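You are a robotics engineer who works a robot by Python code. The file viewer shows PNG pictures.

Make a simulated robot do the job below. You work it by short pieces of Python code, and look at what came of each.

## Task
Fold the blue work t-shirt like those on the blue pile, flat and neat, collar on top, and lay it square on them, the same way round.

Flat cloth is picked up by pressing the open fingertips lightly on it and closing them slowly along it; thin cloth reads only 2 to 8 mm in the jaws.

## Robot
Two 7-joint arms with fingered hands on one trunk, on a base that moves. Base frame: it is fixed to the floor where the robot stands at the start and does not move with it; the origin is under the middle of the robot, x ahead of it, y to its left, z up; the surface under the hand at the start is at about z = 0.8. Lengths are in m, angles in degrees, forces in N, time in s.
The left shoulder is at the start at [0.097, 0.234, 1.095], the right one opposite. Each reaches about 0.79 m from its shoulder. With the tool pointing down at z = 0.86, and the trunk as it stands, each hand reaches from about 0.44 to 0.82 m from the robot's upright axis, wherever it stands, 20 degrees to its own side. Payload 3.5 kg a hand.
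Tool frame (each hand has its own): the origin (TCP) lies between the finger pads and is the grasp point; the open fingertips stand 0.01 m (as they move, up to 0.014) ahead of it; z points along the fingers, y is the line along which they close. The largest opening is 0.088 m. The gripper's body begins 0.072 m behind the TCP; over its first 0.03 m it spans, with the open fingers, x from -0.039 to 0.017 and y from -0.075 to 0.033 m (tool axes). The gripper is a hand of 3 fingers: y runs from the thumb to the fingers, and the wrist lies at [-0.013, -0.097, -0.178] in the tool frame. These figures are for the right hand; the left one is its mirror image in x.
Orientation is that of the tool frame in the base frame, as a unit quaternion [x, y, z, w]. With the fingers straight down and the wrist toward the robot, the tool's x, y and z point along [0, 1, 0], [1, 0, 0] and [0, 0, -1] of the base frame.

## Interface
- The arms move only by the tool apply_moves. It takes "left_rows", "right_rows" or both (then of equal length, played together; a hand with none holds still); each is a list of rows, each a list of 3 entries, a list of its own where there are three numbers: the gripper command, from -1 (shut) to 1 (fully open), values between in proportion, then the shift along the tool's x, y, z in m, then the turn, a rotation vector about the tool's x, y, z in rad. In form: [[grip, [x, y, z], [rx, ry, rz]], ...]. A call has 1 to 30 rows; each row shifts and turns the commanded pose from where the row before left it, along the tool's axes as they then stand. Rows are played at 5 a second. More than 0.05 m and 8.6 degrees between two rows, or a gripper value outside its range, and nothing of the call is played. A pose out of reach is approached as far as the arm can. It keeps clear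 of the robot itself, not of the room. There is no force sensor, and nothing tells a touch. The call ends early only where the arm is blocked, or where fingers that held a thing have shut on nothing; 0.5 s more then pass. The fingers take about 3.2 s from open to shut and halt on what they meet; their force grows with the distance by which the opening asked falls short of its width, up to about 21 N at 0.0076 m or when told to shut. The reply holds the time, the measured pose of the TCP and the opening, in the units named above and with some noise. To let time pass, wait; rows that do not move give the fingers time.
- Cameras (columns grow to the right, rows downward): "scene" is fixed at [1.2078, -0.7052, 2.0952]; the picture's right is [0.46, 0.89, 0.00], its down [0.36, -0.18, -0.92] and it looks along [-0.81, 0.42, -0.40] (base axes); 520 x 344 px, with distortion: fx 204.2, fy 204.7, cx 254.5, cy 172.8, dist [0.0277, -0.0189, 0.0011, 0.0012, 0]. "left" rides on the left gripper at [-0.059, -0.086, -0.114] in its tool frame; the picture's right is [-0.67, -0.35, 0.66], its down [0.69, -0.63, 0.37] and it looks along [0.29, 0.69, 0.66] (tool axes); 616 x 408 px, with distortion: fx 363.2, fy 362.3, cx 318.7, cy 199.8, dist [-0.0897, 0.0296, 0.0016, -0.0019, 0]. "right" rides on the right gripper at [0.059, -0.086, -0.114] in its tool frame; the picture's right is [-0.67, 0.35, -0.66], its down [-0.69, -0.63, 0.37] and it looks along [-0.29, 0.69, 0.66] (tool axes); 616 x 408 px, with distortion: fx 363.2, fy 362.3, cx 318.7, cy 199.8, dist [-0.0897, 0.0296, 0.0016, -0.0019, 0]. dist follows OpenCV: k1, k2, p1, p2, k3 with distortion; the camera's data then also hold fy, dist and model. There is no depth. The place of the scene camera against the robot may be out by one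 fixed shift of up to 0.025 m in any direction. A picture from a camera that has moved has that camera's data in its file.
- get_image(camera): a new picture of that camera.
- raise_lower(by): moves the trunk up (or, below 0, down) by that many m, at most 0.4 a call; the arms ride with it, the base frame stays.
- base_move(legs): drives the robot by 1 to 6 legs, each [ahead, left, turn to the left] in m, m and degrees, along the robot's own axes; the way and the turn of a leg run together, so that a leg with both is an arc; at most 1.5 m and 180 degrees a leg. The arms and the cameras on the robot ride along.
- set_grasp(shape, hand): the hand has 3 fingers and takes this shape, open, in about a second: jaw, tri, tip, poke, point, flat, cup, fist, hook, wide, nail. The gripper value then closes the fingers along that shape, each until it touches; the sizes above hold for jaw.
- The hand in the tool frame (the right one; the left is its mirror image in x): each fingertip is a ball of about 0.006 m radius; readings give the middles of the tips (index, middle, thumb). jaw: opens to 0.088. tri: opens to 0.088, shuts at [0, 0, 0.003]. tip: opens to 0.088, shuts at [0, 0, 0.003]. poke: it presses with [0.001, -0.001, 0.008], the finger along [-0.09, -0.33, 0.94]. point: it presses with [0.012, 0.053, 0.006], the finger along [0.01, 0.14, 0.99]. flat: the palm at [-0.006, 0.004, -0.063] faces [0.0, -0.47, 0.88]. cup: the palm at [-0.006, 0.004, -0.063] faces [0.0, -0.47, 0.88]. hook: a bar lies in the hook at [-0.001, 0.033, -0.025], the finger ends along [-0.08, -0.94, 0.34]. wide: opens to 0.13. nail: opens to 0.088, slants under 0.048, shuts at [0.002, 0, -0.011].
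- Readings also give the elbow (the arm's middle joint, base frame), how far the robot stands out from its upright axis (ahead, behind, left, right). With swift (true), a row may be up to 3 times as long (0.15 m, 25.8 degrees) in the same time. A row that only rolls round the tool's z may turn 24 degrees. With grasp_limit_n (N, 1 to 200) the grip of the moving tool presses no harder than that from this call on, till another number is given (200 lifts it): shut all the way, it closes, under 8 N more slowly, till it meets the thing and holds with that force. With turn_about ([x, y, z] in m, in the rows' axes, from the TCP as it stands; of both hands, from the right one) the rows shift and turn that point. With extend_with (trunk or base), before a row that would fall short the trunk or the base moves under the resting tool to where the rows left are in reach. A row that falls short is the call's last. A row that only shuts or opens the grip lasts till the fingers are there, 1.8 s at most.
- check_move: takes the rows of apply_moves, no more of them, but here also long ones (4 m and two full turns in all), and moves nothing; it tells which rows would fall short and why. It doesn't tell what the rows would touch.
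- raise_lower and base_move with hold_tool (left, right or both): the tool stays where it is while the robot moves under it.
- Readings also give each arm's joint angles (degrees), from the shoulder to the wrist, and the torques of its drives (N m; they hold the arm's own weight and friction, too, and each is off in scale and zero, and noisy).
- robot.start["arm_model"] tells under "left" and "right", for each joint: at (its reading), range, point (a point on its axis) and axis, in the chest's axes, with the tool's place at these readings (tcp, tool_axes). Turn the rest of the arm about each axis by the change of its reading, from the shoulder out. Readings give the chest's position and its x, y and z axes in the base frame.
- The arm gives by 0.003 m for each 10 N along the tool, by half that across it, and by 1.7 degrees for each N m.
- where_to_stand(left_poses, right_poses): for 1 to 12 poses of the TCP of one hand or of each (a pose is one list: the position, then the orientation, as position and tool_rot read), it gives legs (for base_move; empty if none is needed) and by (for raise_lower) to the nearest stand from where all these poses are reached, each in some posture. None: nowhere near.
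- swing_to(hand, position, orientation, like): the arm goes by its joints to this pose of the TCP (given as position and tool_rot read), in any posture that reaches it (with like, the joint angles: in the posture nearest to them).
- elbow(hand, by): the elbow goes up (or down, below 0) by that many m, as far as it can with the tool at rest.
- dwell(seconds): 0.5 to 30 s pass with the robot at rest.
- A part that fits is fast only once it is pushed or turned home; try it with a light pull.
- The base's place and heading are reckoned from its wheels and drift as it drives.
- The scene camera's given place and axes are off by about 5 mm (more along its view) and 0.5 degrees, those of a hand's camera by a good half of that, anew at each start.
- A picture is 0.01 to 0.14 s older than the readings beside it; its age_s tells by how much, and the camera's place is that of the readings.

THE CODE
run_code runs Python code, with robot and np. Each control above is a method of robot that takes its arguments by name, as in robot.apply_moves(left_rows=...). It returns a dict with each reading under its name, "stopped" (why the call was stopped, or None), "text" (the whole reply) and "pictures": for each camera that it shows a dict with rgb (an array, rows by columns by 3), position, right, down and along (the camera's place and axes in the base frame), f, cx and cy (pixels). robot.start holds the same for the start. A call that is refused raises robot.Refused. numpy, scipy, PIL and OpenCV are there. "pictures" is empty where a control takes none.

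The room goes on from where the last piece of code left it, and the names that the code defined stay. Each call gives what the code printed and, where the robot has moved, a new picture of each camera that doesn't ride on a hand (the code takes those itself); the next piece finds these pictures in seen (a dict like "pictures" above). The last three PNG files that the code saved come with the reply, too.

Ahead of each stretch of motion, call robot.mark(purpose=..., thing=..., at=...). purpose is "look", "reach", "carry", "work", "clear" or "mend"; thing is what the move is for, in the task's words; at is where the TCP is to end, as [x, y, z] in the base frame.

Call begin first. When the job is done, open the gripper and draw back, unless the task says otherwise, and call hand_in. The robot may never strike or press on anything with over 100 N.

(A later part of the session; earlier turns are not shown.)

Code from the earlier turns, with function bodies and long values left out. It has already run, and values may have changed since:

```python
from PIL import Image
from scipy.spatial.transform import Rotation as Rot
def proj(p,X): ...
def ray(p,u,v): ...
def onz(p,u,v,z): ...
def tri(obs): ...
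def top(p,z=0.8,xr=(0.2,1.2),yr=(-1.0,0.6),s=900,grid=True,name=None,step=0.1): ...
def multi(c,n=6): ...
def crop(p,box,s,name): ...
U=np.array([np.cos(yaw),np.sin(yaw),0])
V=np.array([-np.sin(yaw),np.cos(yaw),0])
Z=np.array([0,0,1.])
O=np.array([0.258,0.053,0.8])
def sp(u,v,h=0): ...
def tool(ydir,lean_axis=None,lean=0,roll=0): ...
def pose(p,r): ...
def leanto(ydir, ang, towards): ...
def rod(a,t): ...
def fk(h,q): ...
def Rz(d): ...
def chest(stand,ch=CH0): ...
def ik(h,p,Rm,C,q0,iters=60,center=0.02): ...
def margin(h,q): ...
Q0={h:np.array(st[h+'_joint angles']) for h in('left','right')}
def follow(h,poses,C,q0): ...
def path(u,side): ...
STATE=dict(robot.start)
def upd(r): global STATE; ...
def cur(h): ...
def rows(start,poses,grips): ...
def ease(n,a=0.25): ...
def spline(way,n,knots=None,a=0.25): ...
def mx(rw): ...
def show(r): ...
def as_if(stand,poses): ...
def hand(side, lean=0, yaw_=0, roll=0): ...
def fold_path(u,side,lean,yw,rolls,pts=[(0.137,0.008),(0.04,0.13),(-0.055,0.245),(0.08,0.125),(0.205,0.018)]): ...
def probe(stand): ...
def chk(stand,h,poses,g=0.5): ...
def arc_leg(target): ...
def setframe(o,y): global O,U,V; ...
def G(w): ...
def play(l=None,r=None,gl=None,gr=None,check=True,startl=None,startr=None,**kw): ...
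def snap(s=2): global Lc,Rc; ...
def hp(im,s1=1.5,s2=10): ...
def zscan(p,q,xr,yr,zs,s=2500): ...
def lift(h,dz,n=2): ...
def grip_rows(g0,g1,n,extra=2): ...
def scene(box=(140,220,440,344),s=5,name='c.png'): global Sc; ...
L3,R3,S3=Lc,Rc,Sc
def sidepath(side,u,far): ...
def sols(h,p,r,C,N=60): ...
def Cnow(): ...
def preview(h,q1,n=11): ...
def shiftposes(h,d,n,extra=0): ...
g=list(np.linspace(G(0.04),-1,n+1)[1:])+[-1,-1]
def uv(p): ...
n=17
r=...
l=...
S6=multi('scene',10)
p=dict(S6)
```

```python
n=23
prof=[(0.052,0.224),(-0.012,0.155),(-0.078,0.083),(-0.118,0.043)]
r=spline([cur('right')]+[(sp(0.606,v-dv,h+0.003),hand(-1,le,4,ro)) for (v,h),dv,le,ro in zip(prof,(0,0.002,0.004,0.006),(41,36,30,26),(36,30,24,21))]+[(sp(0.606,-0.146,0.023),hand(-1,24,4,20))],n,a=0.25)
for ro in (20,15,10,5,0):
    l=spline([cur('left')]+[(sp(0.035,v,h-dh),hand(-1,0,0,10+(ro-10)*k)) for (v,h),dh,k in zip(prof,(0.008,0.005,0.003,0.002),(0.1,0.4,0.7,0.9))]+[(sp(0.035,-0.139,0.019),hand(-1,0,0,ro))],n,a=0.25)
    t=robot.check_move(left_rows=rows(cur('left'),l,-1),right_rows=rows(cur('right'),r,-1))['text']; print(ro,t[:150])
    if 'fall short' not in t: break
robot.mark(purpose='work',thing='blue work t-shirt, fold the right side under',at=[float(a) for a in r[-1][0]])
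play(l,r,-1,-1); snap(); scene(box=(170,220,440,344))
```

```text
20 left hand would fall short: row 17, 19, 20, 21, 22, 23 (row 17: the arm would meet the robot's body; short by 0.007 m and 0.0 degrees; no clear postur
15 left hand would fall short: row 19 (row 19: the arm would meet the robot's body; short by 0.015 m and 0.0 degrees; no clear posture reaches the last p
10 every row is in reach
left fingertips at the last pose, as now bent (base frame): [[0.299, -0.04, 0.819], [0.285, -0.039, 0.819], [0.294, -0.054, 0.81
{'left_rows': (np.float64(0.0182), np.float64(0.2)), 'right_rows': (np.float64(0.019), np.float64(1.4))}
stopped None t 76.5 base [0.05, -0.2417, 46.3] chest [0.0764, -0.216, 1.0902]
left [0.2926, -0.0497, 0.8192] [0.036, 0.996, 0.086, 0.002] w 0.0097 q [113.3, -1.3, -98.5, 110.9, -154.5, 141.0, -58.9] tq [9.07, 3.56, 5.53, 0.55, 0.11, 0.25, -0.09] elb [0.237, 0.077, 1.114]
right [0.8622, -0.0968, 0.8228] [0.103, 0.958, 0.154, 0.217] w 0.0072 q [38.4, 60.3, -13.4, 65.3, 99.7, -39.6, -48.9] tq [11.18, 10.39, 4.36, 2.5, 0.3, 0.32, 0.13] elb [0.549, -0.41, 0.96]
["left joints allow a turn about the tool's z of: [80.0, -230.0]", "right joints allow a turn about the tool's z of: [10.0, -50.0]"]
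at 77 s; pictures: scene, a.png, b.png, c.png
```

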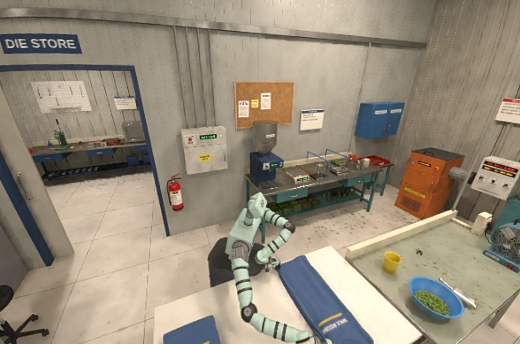

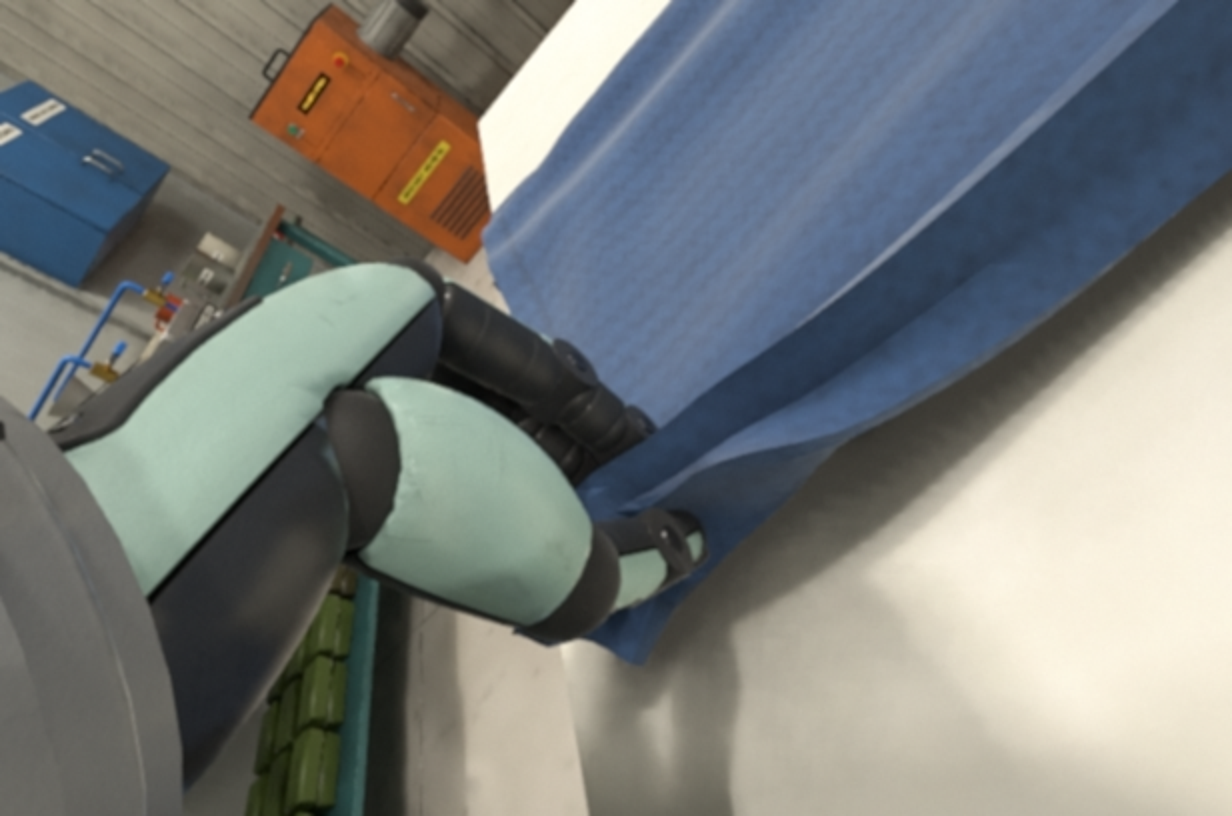

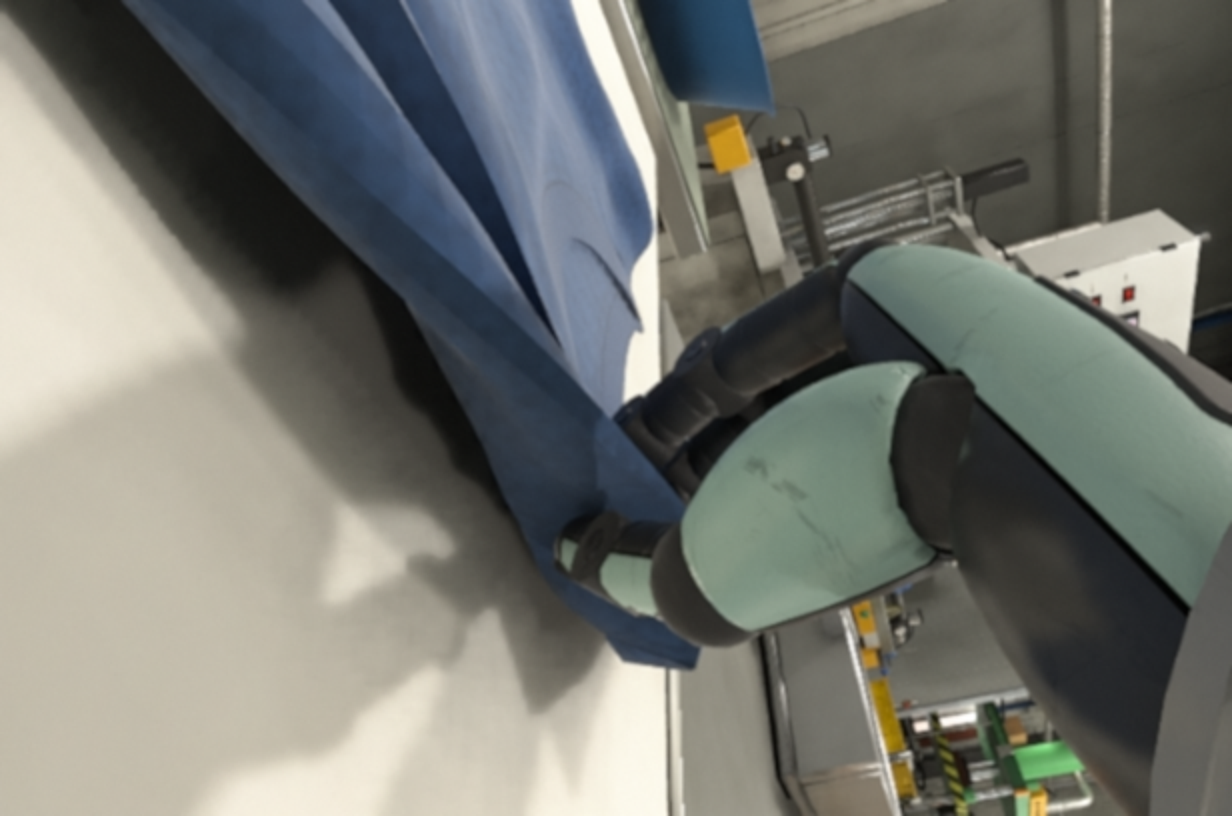

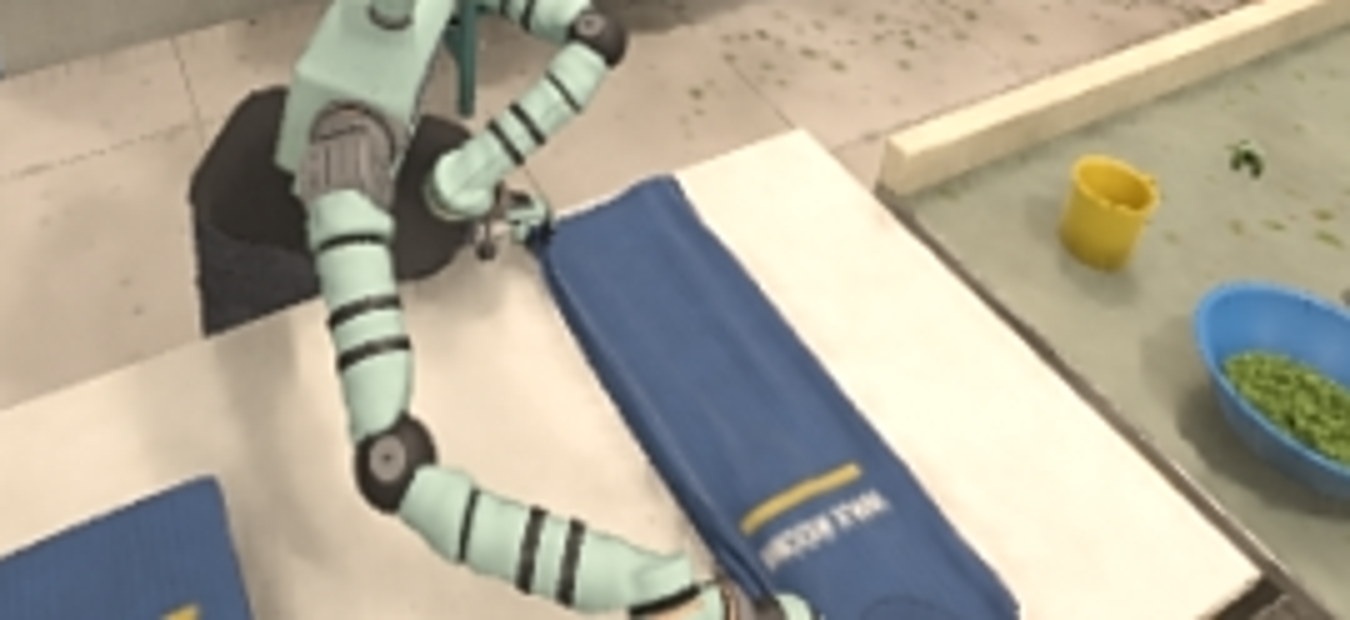

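```python
robot.mark(purpose='clear',thing='blue work t-shirt',at=[float(a) for a in sp(0.42,-0.15,0.25)])
pl,rl=cur('left'); pr,rr=cur('right')
l=[(pl-V*0.0006*i+Z*0.001*i,rl) for i in range(1,8)]; r=[(pr-V*0.0025*i+Z*0.001*i,rr) for i in range(1,8)]
g=list(np.linspace(-0.7,G(0.045),7))
r+=spline([r[-1],(sp(0.59,-0.18,0.085),hand(-1,22,8,14)),(sp(0.40,-0.13,0.24),hand(-1,5,35,0))],13)
l+=spline([l[-1],(sp(0.037,-0.125,0.085),hand(-1,0,0,6)),(sp(0.09,0.09,0.24),hand(-1,0,35,0))],13)
g+=[G(0.045)]*4+list(np.linspace(G(0.045),G(0.06),9))
play(l,r,g,g); snap(); scene(box=(170,220,440,344))
```

```text
{'left_rows': (np.float64(0.0347), np.float64(4.1)), 'right_rows': (np.float64(0.0327), np.float64(3.8))}
stopped None t 81.5 base [0.05, -0.2417, 46.3] chest [0.076, -0.2143, 1.0893]
left [0.3632, 0.1763, 1.0406] [0.334, 0.943, 0.001, 0.002] w 0.0616 q [126.0, 55.3, -88.8, 111.8, -129.3, 94.5, -117.7] tq [11.4, 1.72, 5.88, -3.47, -0.18, 0.0, -0.05] elb [0.034, 0.239, 1.252]
right [0.6583, -0.0659, 1.0405] [0.333, 0.942, -0.013, 0.041] w 0.0591 q [72.7, 83.6, -34.4, 109.7, 105.0, -99.3, 67.6] tq [9.85, 5.3, 5.17, -0.35, -0.08, 0.02, 0.11] elb [0.576, -0.412, 1.124]
["left joints allow a turn about the tool's z of: [50.0, -300.0]", "right joints allow a turn about the tool's z of: [110.0, -90.0]"]
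at 82 s; pictures: scene, a.png, b.png, c.png
```

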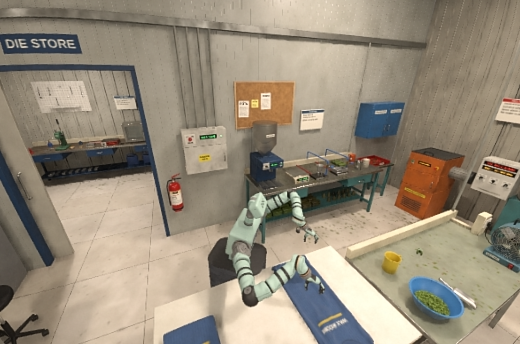

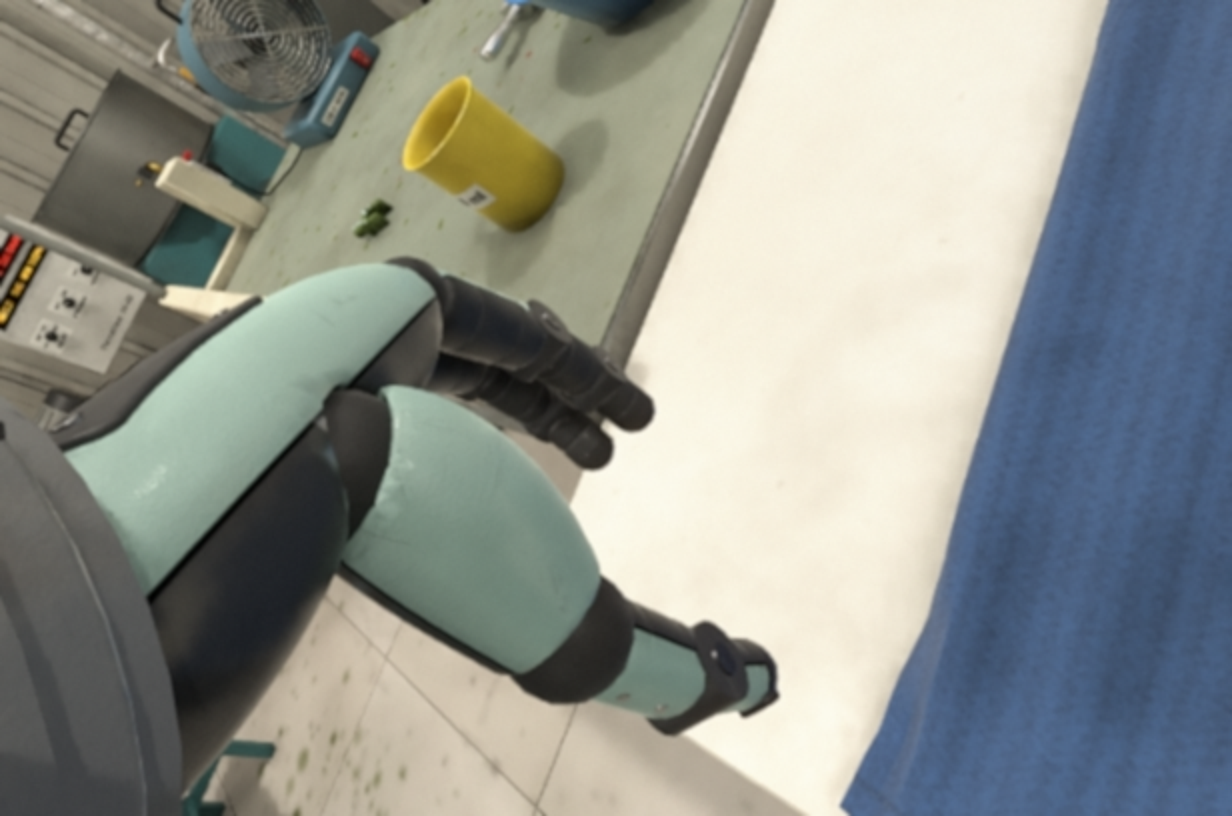

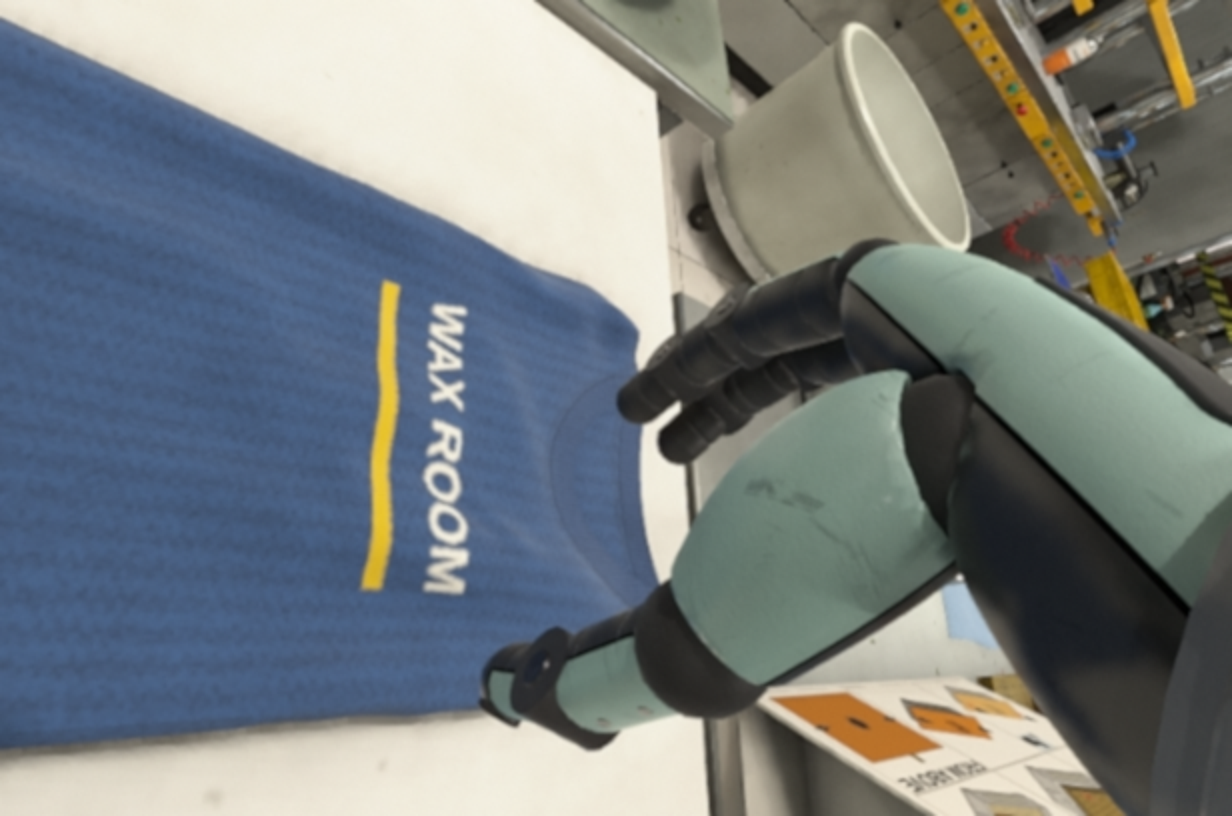

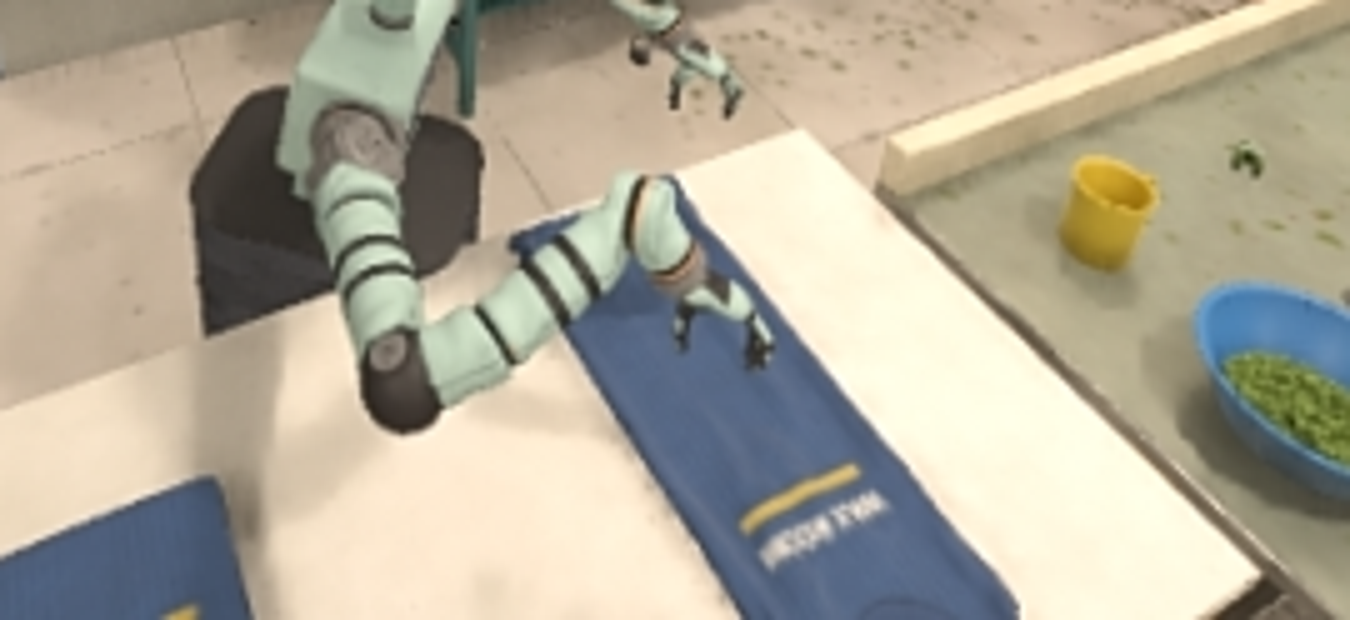

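```python
L7,R7,S7=Lc,Rc,Sc
top(R7,z=0.812,xr=(0.45,1.02),yr=(-0.2,0.3),s=1800,step=0.05,name='a.png')
top(S7,z=0.81,xr=(0.2,1.0),yr=(-0.25,0.35),s=1300,step=0.05,name='b.png');
top(L7,z=0.81,xr=(0.2,0.8),yr=(0,0.35),s=1500,step=0.05,name='c.png');
```

```text
at 82 s; pictures: a.png, b.png, c.png
```

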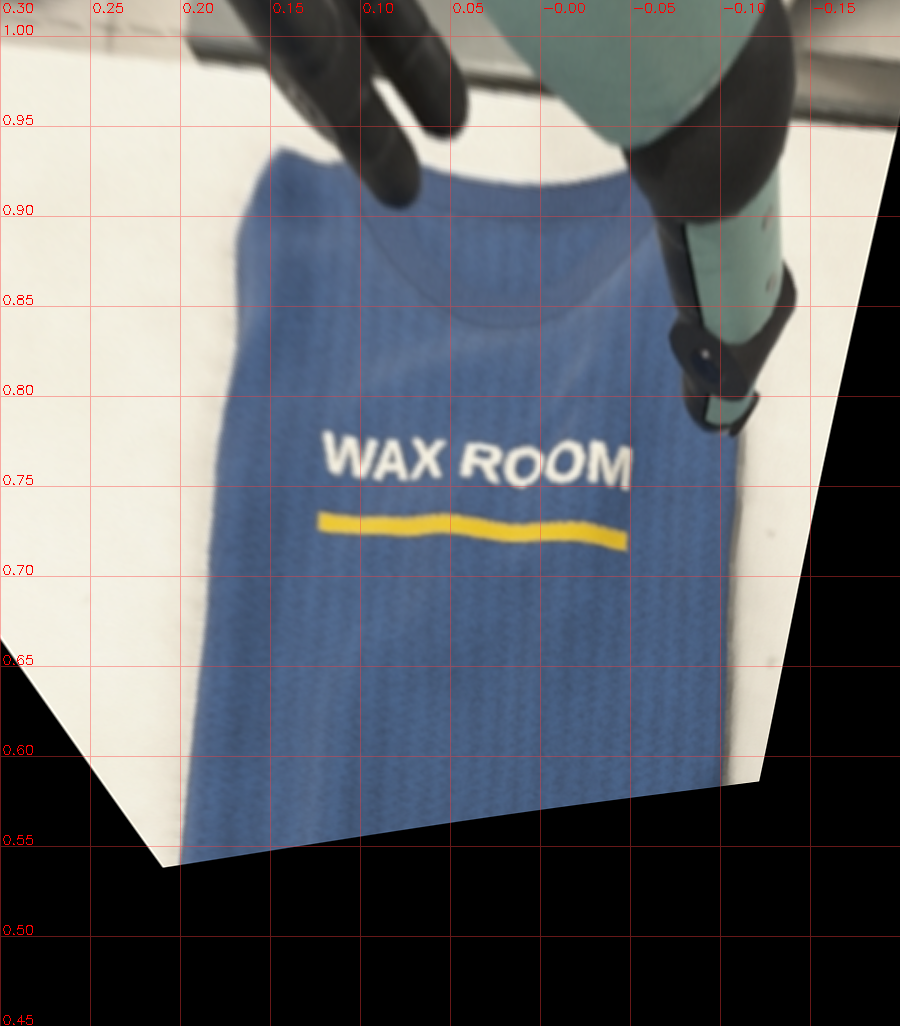

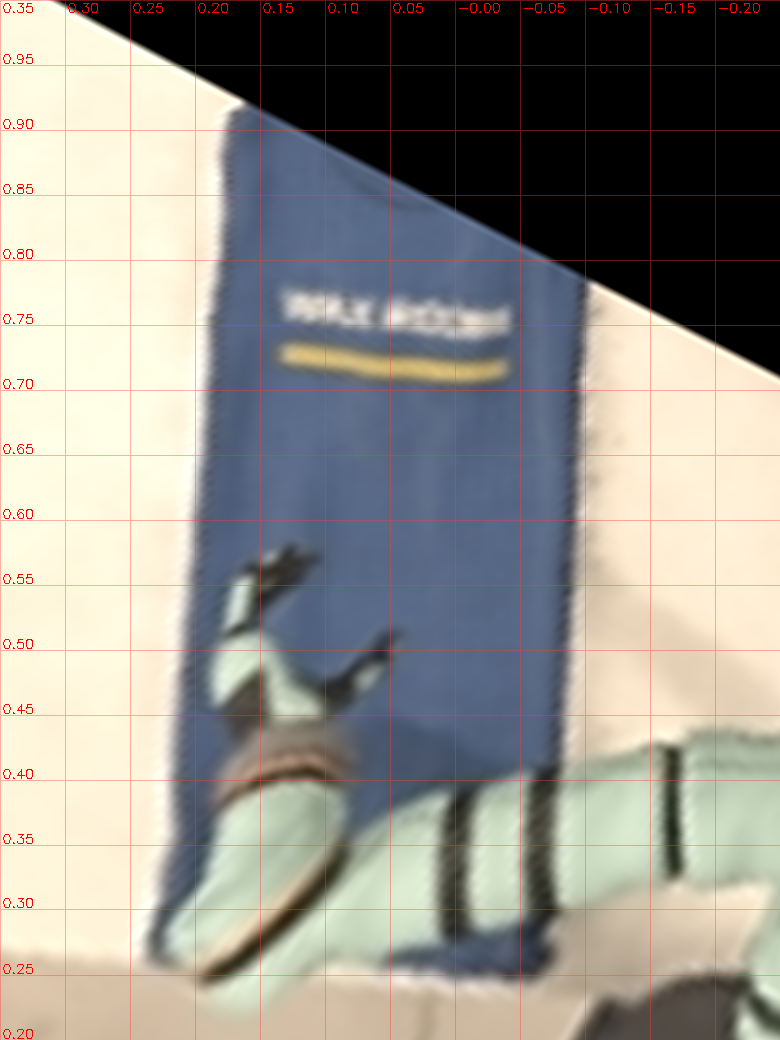

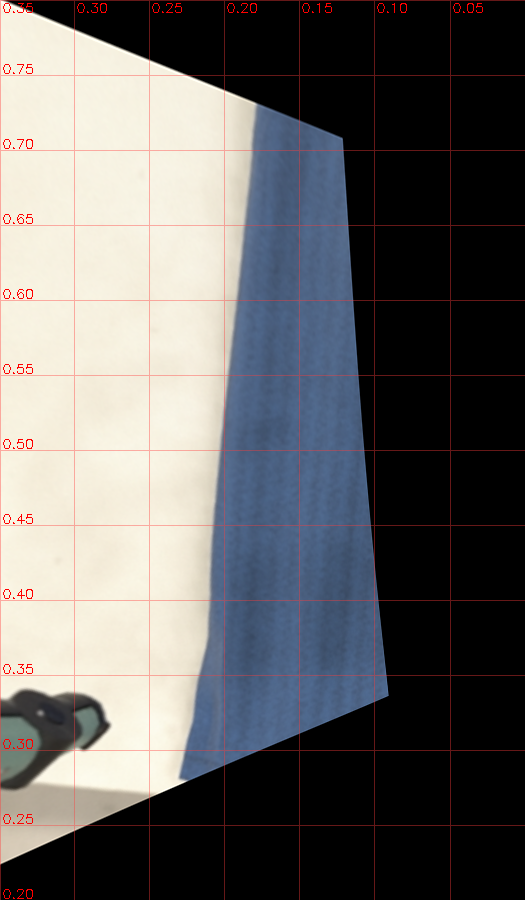

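```python
setframe([0.268,0.078,0.8],-5.5)
def hand2(side,lean=10,roll=0,U_=None):
    # closing axis along the shirt, thumb toward the robot; lean>0: wrist outward; roll>0: fingers point ahead
    U_=U if U_ is None else U_; V_=np.cross(Z,U_)
    r=tool(U_); r=Rot.from_rotvec(-side*np.radians(lean)*U_)*r
    return Rot.from_rotvec(-np.radians(roll)*V_)*r
print(hand2(1,10,30).apply([0,0,1]))
UF=0.327
def lastpath(s,lean):
    a=[(sp(UF,s*0.115,0.08),hand2(s,lean,0)),(sp(UF,s*0.115,0.012),hand2(s,lean,0)),(sp(UF+0.06,s*0.115,0.2),hand2(s,lean,20)),(sp(UF+0.12,s*0.115,0.42),hand2(s,lean,40)),
       (sp(UF+0.21,s*0.115,0.40),hand2(s,lean,48)),(sp(UF+0.04,s*0.115,0.22),hand2(s,lean,35)),(sp(UF-0.11,s*0.115,0.08),hand2(s,lean,25))]
    return a
for stand in [(0.03,0.10,-5.5),(0.0,0.10,-5.5)]:
    for lean in (0,10,20):
        t=robot.check_move(left_rows=rows(cur('left'),as_if(stand,lastpath(1,lean)),0),right_rows=rows(cur('right'),as_if(stand,lastpath(-1,lean)),0))['text']
        print(stand,lean,[x[:170] for x in t.split('\n') if 'fingertips' not in x])
```

```text
[ 0.47349351 -0.22004356 -0.85286853]
(0.03, 0.1, -5.5) 0 ['left hand would fall short: row 6, 7 (row 6: joint 3, 5 at its end (1 is at the shoulder); short by 0.051 m and 2.0 degrees; another posture of the arm reaches the last p']
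(0.03, 0.1, -5.5) 10 ['left hand would fall short: row 6, 7 (row 6: joint 5 at its end (1 is at the shoulder); short by 0.165 m and 9.0 degrees; another posture of the arm reaches the last pose']
(0.03, 0.1, -5.5) 20 ['left hand would fall short: row 6, 7 (row 6: joint 5 at its end (1 is at the shoulder); short by 0.146 m and 7.0 degrees; another posture of the arm reaches the last pose']
(0.0, 0.1, -5.5) 0 ['left hand would fall short: row 6, 7 (row 6: joint 3, 5 at its end (1 is at the shoulder); short by 0.032 m and 1.0 degrees; another posture of the arm reaches the last p']
(0.0, 0.1, -5.5) 10 ['left hand would fall short: row 6, 7 (row 6: joint 5 at its end (1 is at the shoulder); short by 0.135 m and 7.0 degrees; another posture of the arm reaches the last pose']
(0.0, 0.1, -5.5) 20 ['left hand would fall short: row 6, 7 (row 6: joint 5 at its end (1 is at the shoulder); short by 0.112 m and 6.0 degrees; another posture of the arm reaches the last pose']
at 82 s; pictures: scene
```

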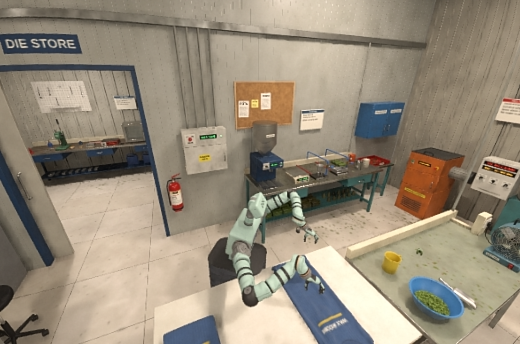

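```python
print(STATE['time_s'], STATE['left_joint angles'], STATE['right_joint angles'])
def lastpath(s,lean,rolls):
    pts=[(UF,0.08),(UF,0.012),(UF+0.05,0.2),(UF+0.10,0.41),(UF+0.19,0.39),(UF+0.11,0.30),(UF+0.04,0.22),(UF-0.04,0.14),(UF-0.11,0.08)]
    return [(sp(u,s*0.115,h),hand2(s,lean,ro)) for (u,h),ro in zip(pts,rolls)]
stand=(0.02,0.10,-5.5)
for rolls in [(0,0,10,25,35,30,20,10,0),(0,0,15,30,40,30,20,15,10),(0,0,20,40,48,42,35,30,25)]:
    for lean in (0,10):
        t=robot.check_move(left_rows=rows(cur('left'),as_if(stand,lastpath(1,lean,rolls)),0),right_rows=rows(cur('right'),as_if(stand,lastpath(-1,lean,rolls)),0))['text']
        print(rolls,lean,[x[:130] for x in t.split('\n') if 'fingertips' not in x])
C=chest(stand)
for h,s,q0 in(('left',1,STATE['left_joint angles']),('left',1,Q0['left']),('right',-1,STATE['right_joint angles'])):
    o=follow(h,lastpath(s,10,(0,0,20,40,48,42,35,30,25)),C,np.array(q0,float))
    print(h); 
    for a in o: print('   ',a[0].round(0),round(float(a[1]),3),a[2][3].round(2))
```

```text
81.5 [126.0, 55.3, -88.8, 111.8, -129.3, 94.5, -117.7] [72.7, 83.6, -34.4, 109.7, 105.0, -99.3, 67.6]
(0, 0, 10, 25, 35, 30, 20, 10, 0) 0 ['every row is in reach']
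(0, 0, 10, 25, 35, 30, 20, 10, 0) 10 ['every row is in reach']
(0, 0, 15, 30, 40, 30, 20, 15, 10) 0 ['every row is in reach']
(0, 0, 15, 30, 40, 30, 20, 15, 10) 10 ['left hand would fall short: row 9 (row 9: joint 5 at its end (1 is at the shoulder); short by 0.072 m and 3.0 degrees; another pos']
(0, 0, 20, 40, 48, 42, 35, 30, 25) 0 ['left hand would fall short: row 7, 8, 9 (row 7: joint 3, 5 at its end (1 is at the shoulder); short by 0.081 m and 5.0 degrees; an']
(0, 0, 20, 40, 48, 42, 35, 30, 25) 10 ['left hand would fall short: row 6, 7, 8, 9 (row 6: joint 5 at its end (1 is at the shoulder); short by 0.074 m and 3.0 degrees; an']
left
    [ 100.   61.  -92.  108. -141.   63. -108.] 0.0 [0.4  0.46 1.14]
    [  94.   56.  -96.  105. -150.   58. -101.] 0.0 [0.41 0.45 1.11]
    [ 111.   65.  -93.  109. -153.   63. -103.] 0.0 [0.39 0.47 1.19]
    [ 126.   64.  -89.   96. -148.   59. -113.] 0.0 [0.37 0.45 1.25]
    [ 118.   54.  -89.   76. -160.   44. -103.] 0.0 [0.41 0.41 1.21]
    [ 119.   63.  -98.  103. -164.   58.  -90.] 0.038 [0.39 0.45 1.22]
    [ 121.   65. -108.  120. -164.   68.  -81.] 0.072 [0.38 0.46 1.22]
    [ 144.   42. -147.  136. -164.   78.  -39.] 0.143 [0.37 0.34 1.3 ]
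    [ 152.   -0. -147.  143. -164.   83.    7.] 0.1 [0.31 0.13 1.27]
left
    [ 71.  53. -52. 108.  74. -90.  97.] 0.0 [0.39 0.47 1.02]
    [ 64.  49. -54. 104.  63. -82.  94.] 0.0 [0.38 0.47 0.98]
    [ 77.  54. -46. 109.  63. -88.  95.] 0.0 [0.4  0.47 1.05]
    [ 95.  52. -40.  95.  60. -84.  82.] 0.0 [0.42 0.43 1.13]
    [ 93.  44. -42.  75.  40. -59.  71.] 0.0 [0.43 0.4  1.11]
    [ 79.  50. -40. 102.  41. -76.  86.] 0.0 [0.41 0.45 1.05]
    [ 68.  52. -40. 118.  44. -88.  95.] 0.0 [0.39 0.47 1.01]
    [ 55.  52. -42. 133.  40. -97. 104.] 0.0 [0.35 0.5  0.96]
    [  43.   50.  -45.  142.   34. -104.  109.] 0.0 [0.31 0.5  0.91]
right
    [ 70.  51. -51. 107.  73. -91.  97.] 0.0 [ 0.32 -0.33  1.01]
    [ 63.  48. -53. 104.  62. -83.  94.] 0.0 [ 0.3  -0.33  0.97]
    [ 77.  53. -45. 108.  63. -89.  95.] 0.0 [ 0.33 -0.33  1.05]
    [ 95.  51. -39.  95.  59. -85.  82.] 0.0 [ 0.35 -0.3   1.13]
    [ 93.  43. -41.  75.  39. -60.  71.] 0.0 [ 0.37 -0.27  1.1 ]
    [ 79.  48. -39. 101.  41. -77.  85.] 0.0 [ 0.34 -0.31  1.05]
    [ 67.  50. -39. 118.  43. -89.  95.] 0.0 [ 0.31 -0.33  1.  ]
    [ 54.  50. -41. 132.  39. -98. 104.] 0.0 [ 0.27 -0.35  0.95]
    [  42.   48.  -45.  142.   34. -105.  108.] 0.0 [ 0.23 -0.35  0.91]
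at 82 s; pictures: scene
```

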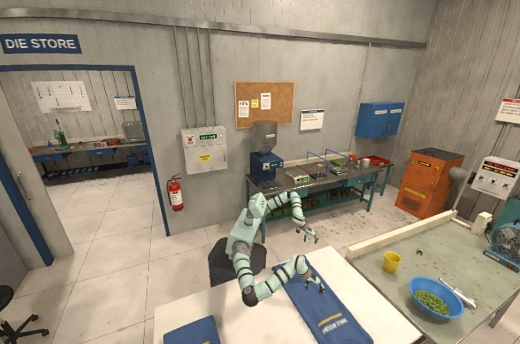

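```python
leg=arc_leg((0.02,0.102,-5.5)); print(leg)
robot.mark(purpose='reach',thing='blue work t-shirt, both edges at the waist',at=[float(a) for a in sp(UF,0.115,0.012)])
r=upd(robot.base_move(legs=[leg])); show(r)
snap(); L8,R8=Lc,Rc; S8=multi('scene',6)
a=top(L8,z=0.81,xr=(0.3,1.0),yr=(-0.2,0.3),s=1300,step=0.05);b=top(R8,z=0.845,xr=(0.3,1.0),yr=(-0.95,-0.45),s=1300,step=0.05)
Image.fromarray(np.hstack([a,b])).save('c.png')
```

```text
[0.09488434848573117, 0.3442042670970637, -51.8]
stopped None t 84.7 base [0.0204, 0.0894, -7.2] chest [0.0617, 0.0886, 1.0893]
left [0.5465, 0.093, 1.0404] [0.721, 0.693, 0.0, 0.002] w 0.0616 q [126.0, 55.3, -88.8, 111.8, -129.3, 94.5, -117.7] tq [11.48, 2.52, 5.94, -3.17, -0.18, 0.02, -0.06] elb [0.399, 0.393, 1.252]
right [0.5297, -0.2885, 1.0401] [0.719, 0.694, -0.03, 0.03] w 0.0591 q [72.6, 83.7, -34.4, 109.7, 105.0, -99.2, 67.5] tq [10.55, 6.45, 5.22, -0.02, -0.01, 0.08, 0.1] elb [0.203, -0.431, 1.124]
at 85 s; pictures: scene, a.png, b.png, c.png
```

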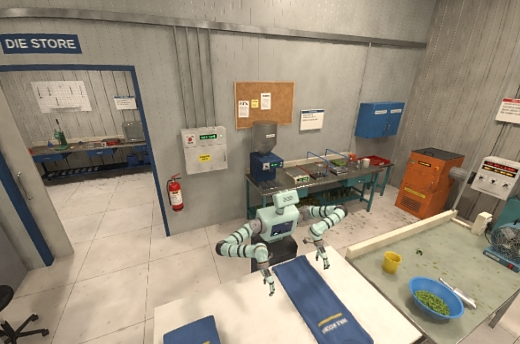

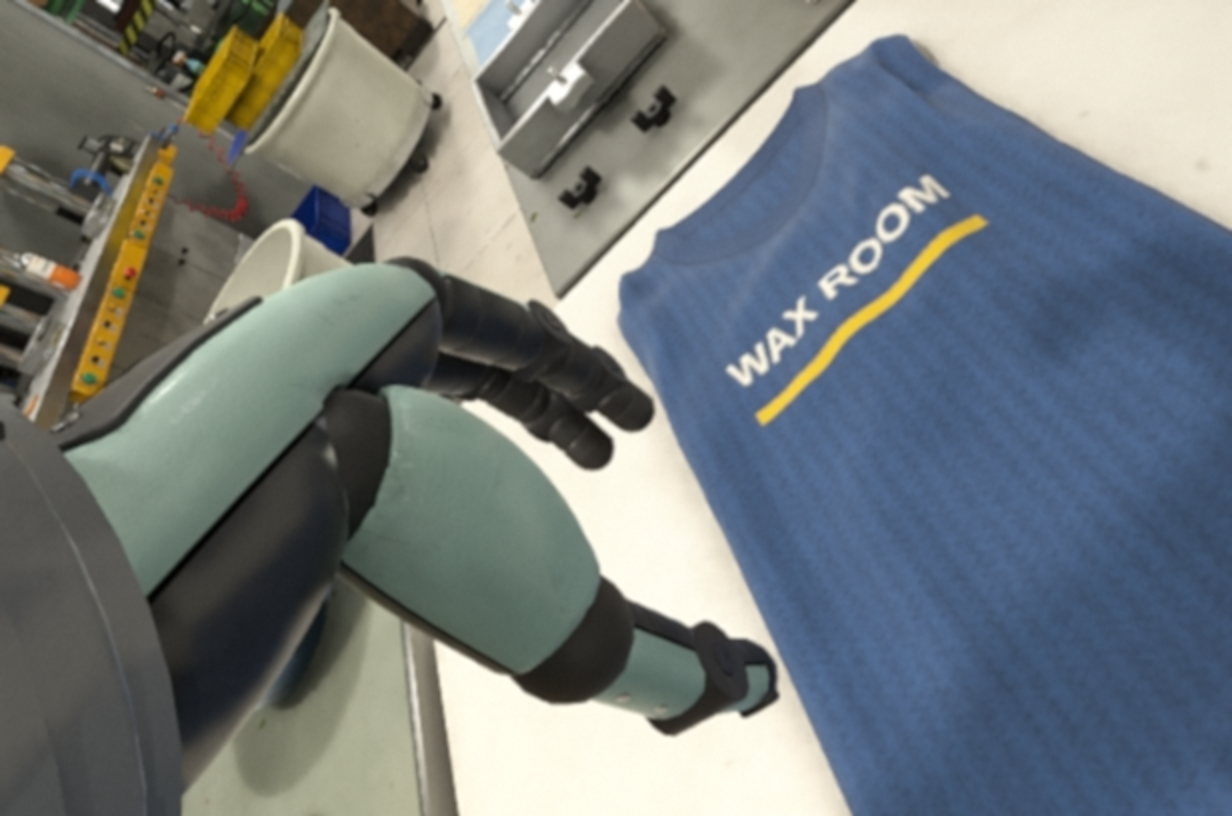

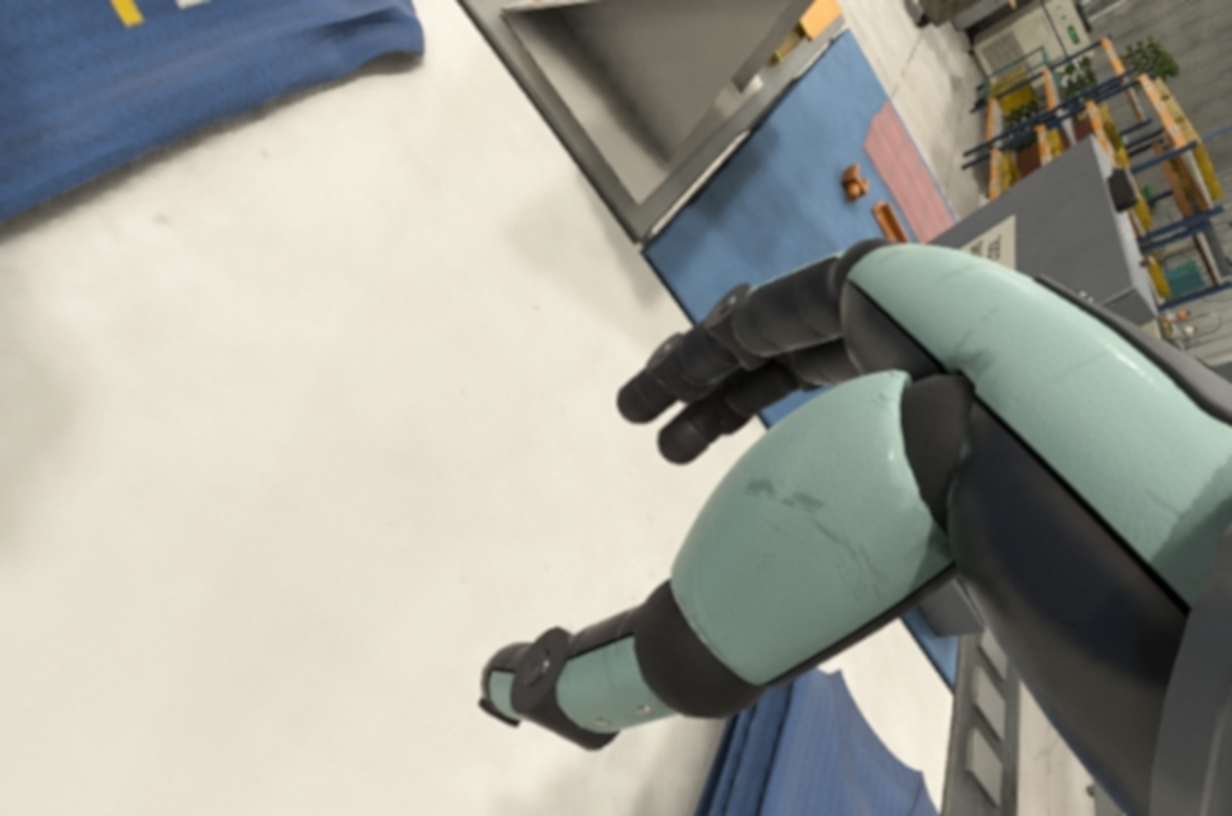

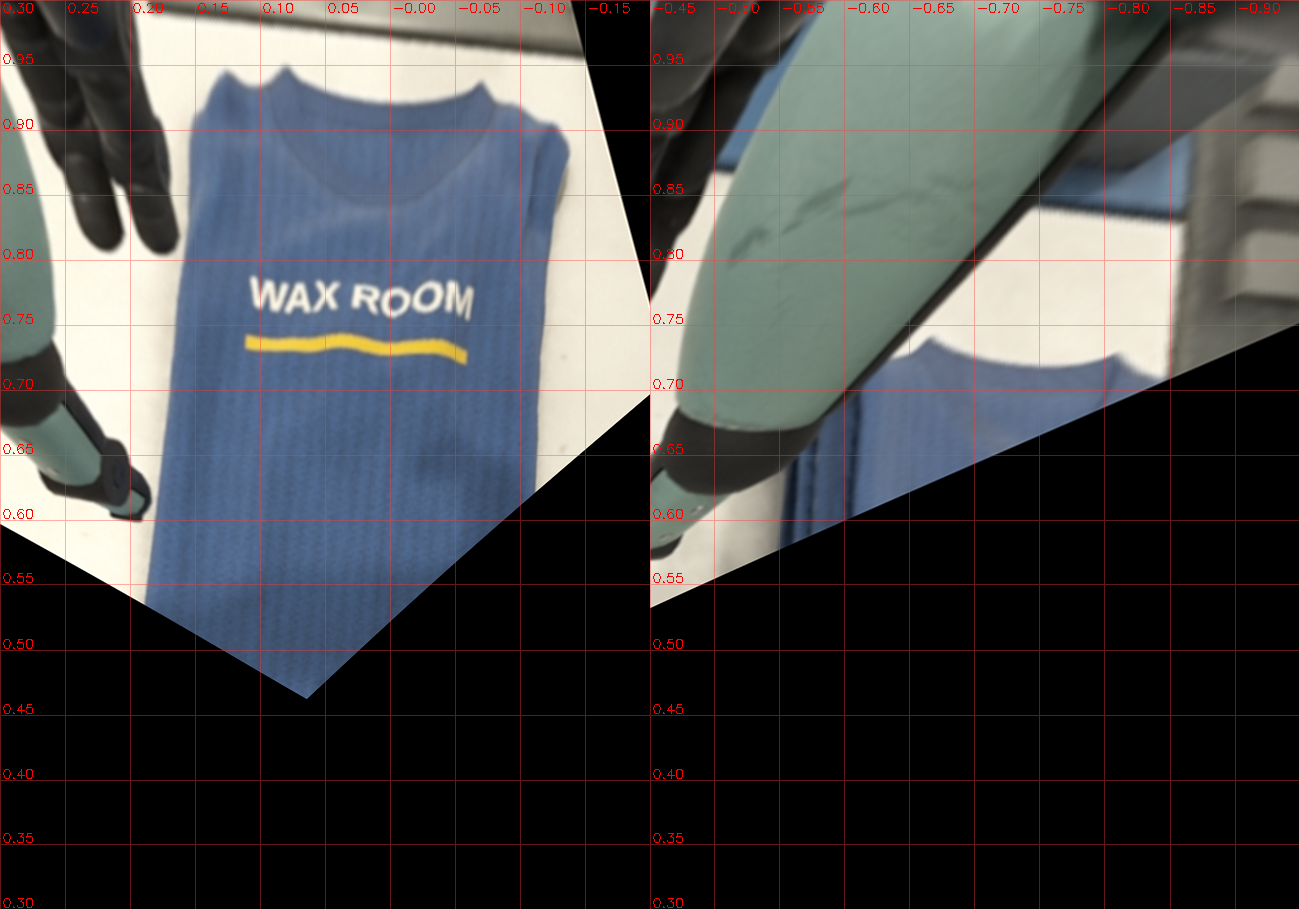

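```python
S8=multi('scene',12)
top(S8,z=0.808,xr=(0.15,1.0),yr=(-0.25,0.35),s=1300,step=0.05,name='a.png')
top(S8,z=0.848,xr=(0.3,0.65),yr=(-0.95,-0.5),s=2400,step=0.05,name='b.png')
top(R3,z=0.85,xr=(0.3,0.8),yr=(-0.95,-0.45),s=2000,step=0.05,name='c.png');
```

```text
at 85 s; pictures: a.png, b.png, c.png
```

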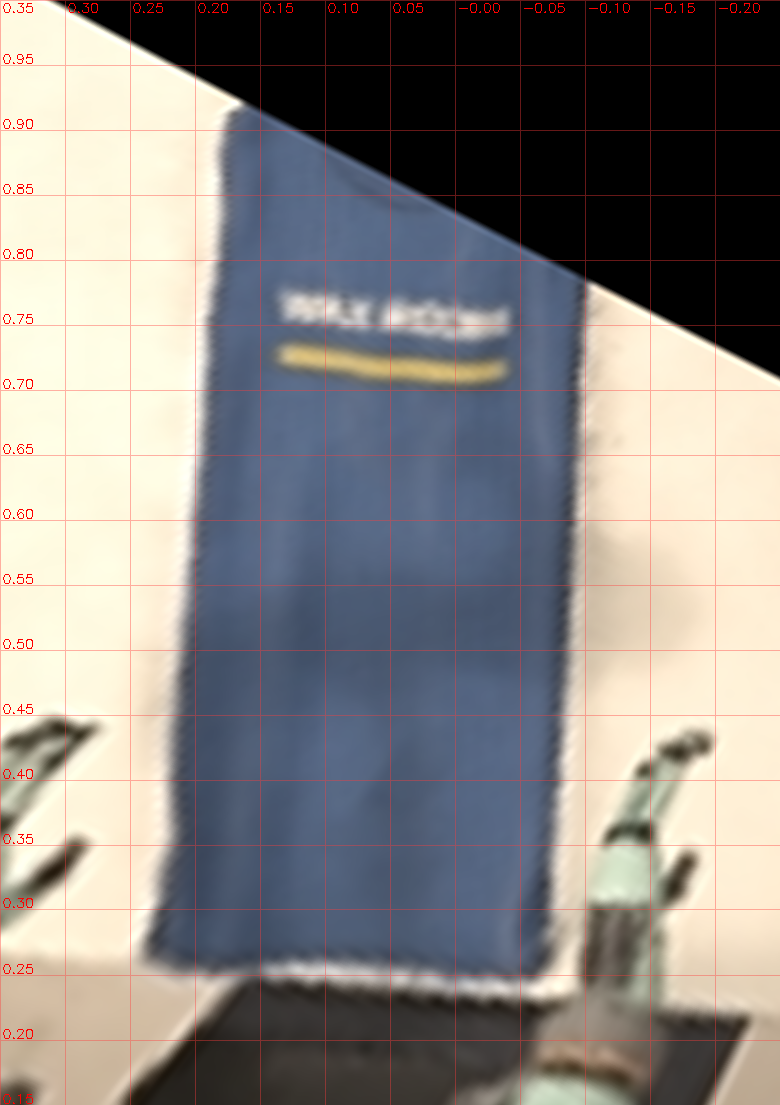

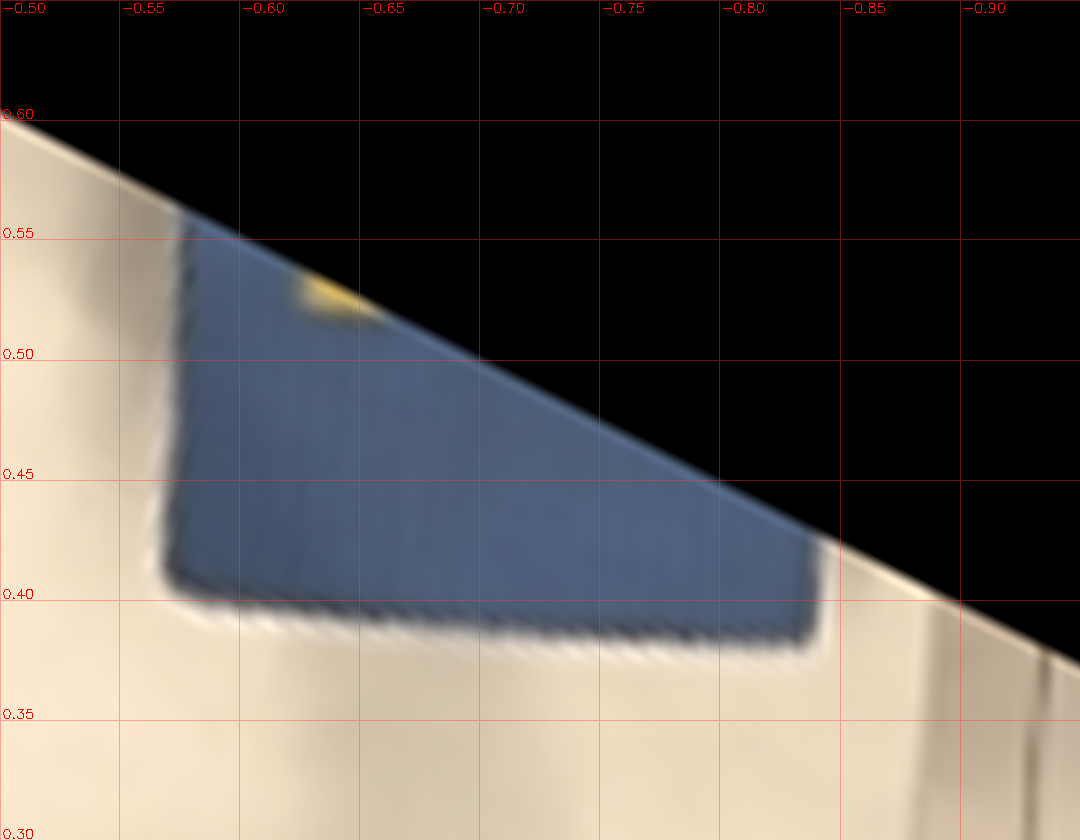

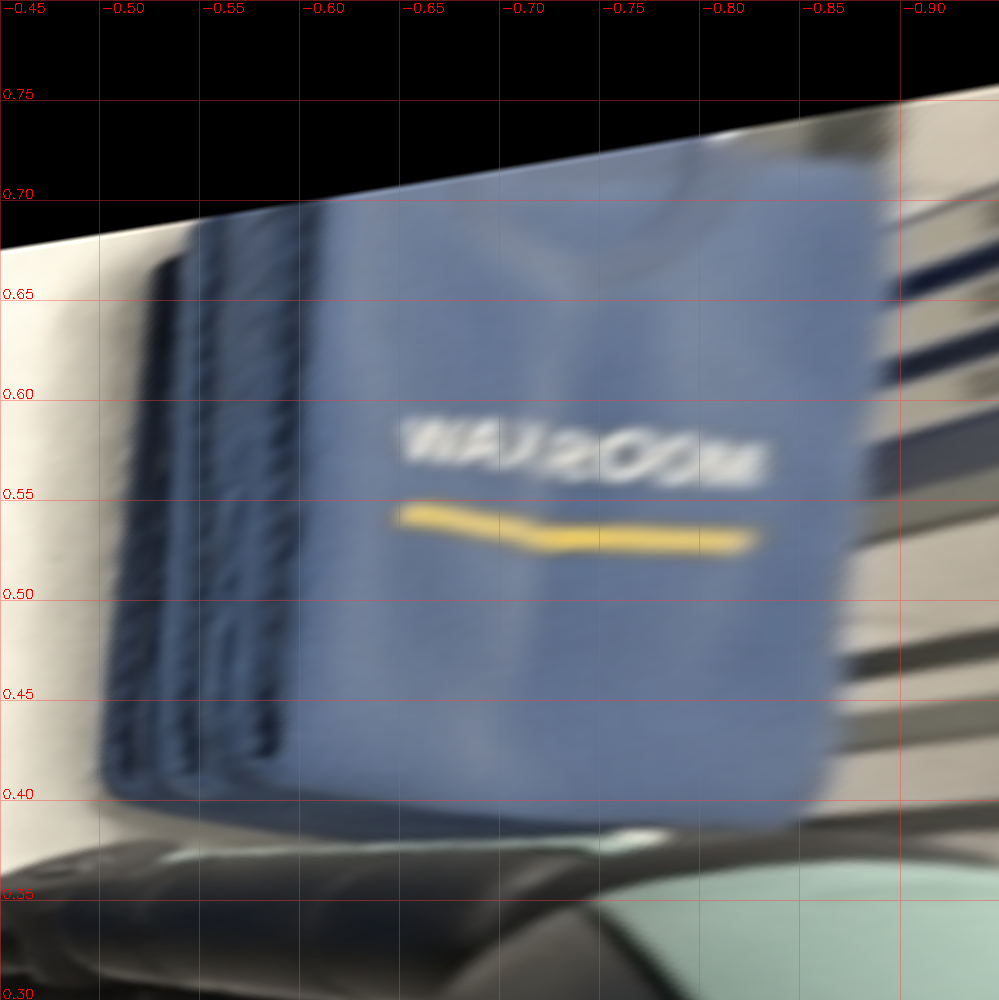

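```python
setframe([0.265,0.068,0.8],-5.4); UF=0.325; VG=0.115
n=17
def app(h,s): return spline([cur(h),(sp(UF-0.005,s*(VG+0.004),0.075),hand2(s,7,0)),(sp(UF,s*VG,0.0125),hand2(s,7,0.7))],n,knots=[0,0.62,1],a=0.4)
g=list(np.linspace(G(0.06),G(0.072),5))+[G(0.072)]*(n-5)
robot.mark(purpose='reach',thing='blue work t-shirt, both edges at the waist',at=[float(a) for a in sp(UF,VG,0.012)])
play(app('left',1),app('right',-1),g,g); print(STATE['left_fingertips'],STATE['right_fingertips']); snap()
```

```text
{'left_rows': (np.float64(0.0253), np.float64(1.0)), 'right_rows': (np.float64(0.0397), np.float64(1.6))}
stopped None t 88.6 base [0.0204, 0.0894, -7.2] chest [0.0611, 0.0894, 1.0894]
left [0.5995, 0.1526, 0.8141] [0.738, 0.671, -0.044, 0.047] w 0.0712 q [92.7, 58.1, -94.2, 109.2, -154.5, 65.3, -101.3] tq [10.36, 2.29, 4.91, -0.21, 0.13, 0.04, -0.14] elb [0.42, 0.448, 1.105]
right [0.5772, -0.0765, 0.8133] [0.737, 0.673, 0.05, -0.037] w 0.0716 q [64.3, 46.8, -54.9, 105.8, 61.7, -87.4, 95.7] tq [11.01, 3.4, 4.09, 2.02, 0.21, -0.08, 0.06] elb [0.302, -0.333, 0.975]
["left joints allow a turn about the tool's z of: [40.0, -330.0]", "right joints allow a turn about the tool's z of: [50.0, -290.0]"]
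[[-0.0043, 0.0391, 0.0045], [0.0091, 0.0404, 0.003], [-0.0015, -0.0372, 0.0024]] [[0.0048, 0.042, 0.0028], [-0.0086, 0.0434, 0.003], [0.0005, -0.0422, 0.0026]]
at 89 s; pictures: scene, a.png, b.png
```

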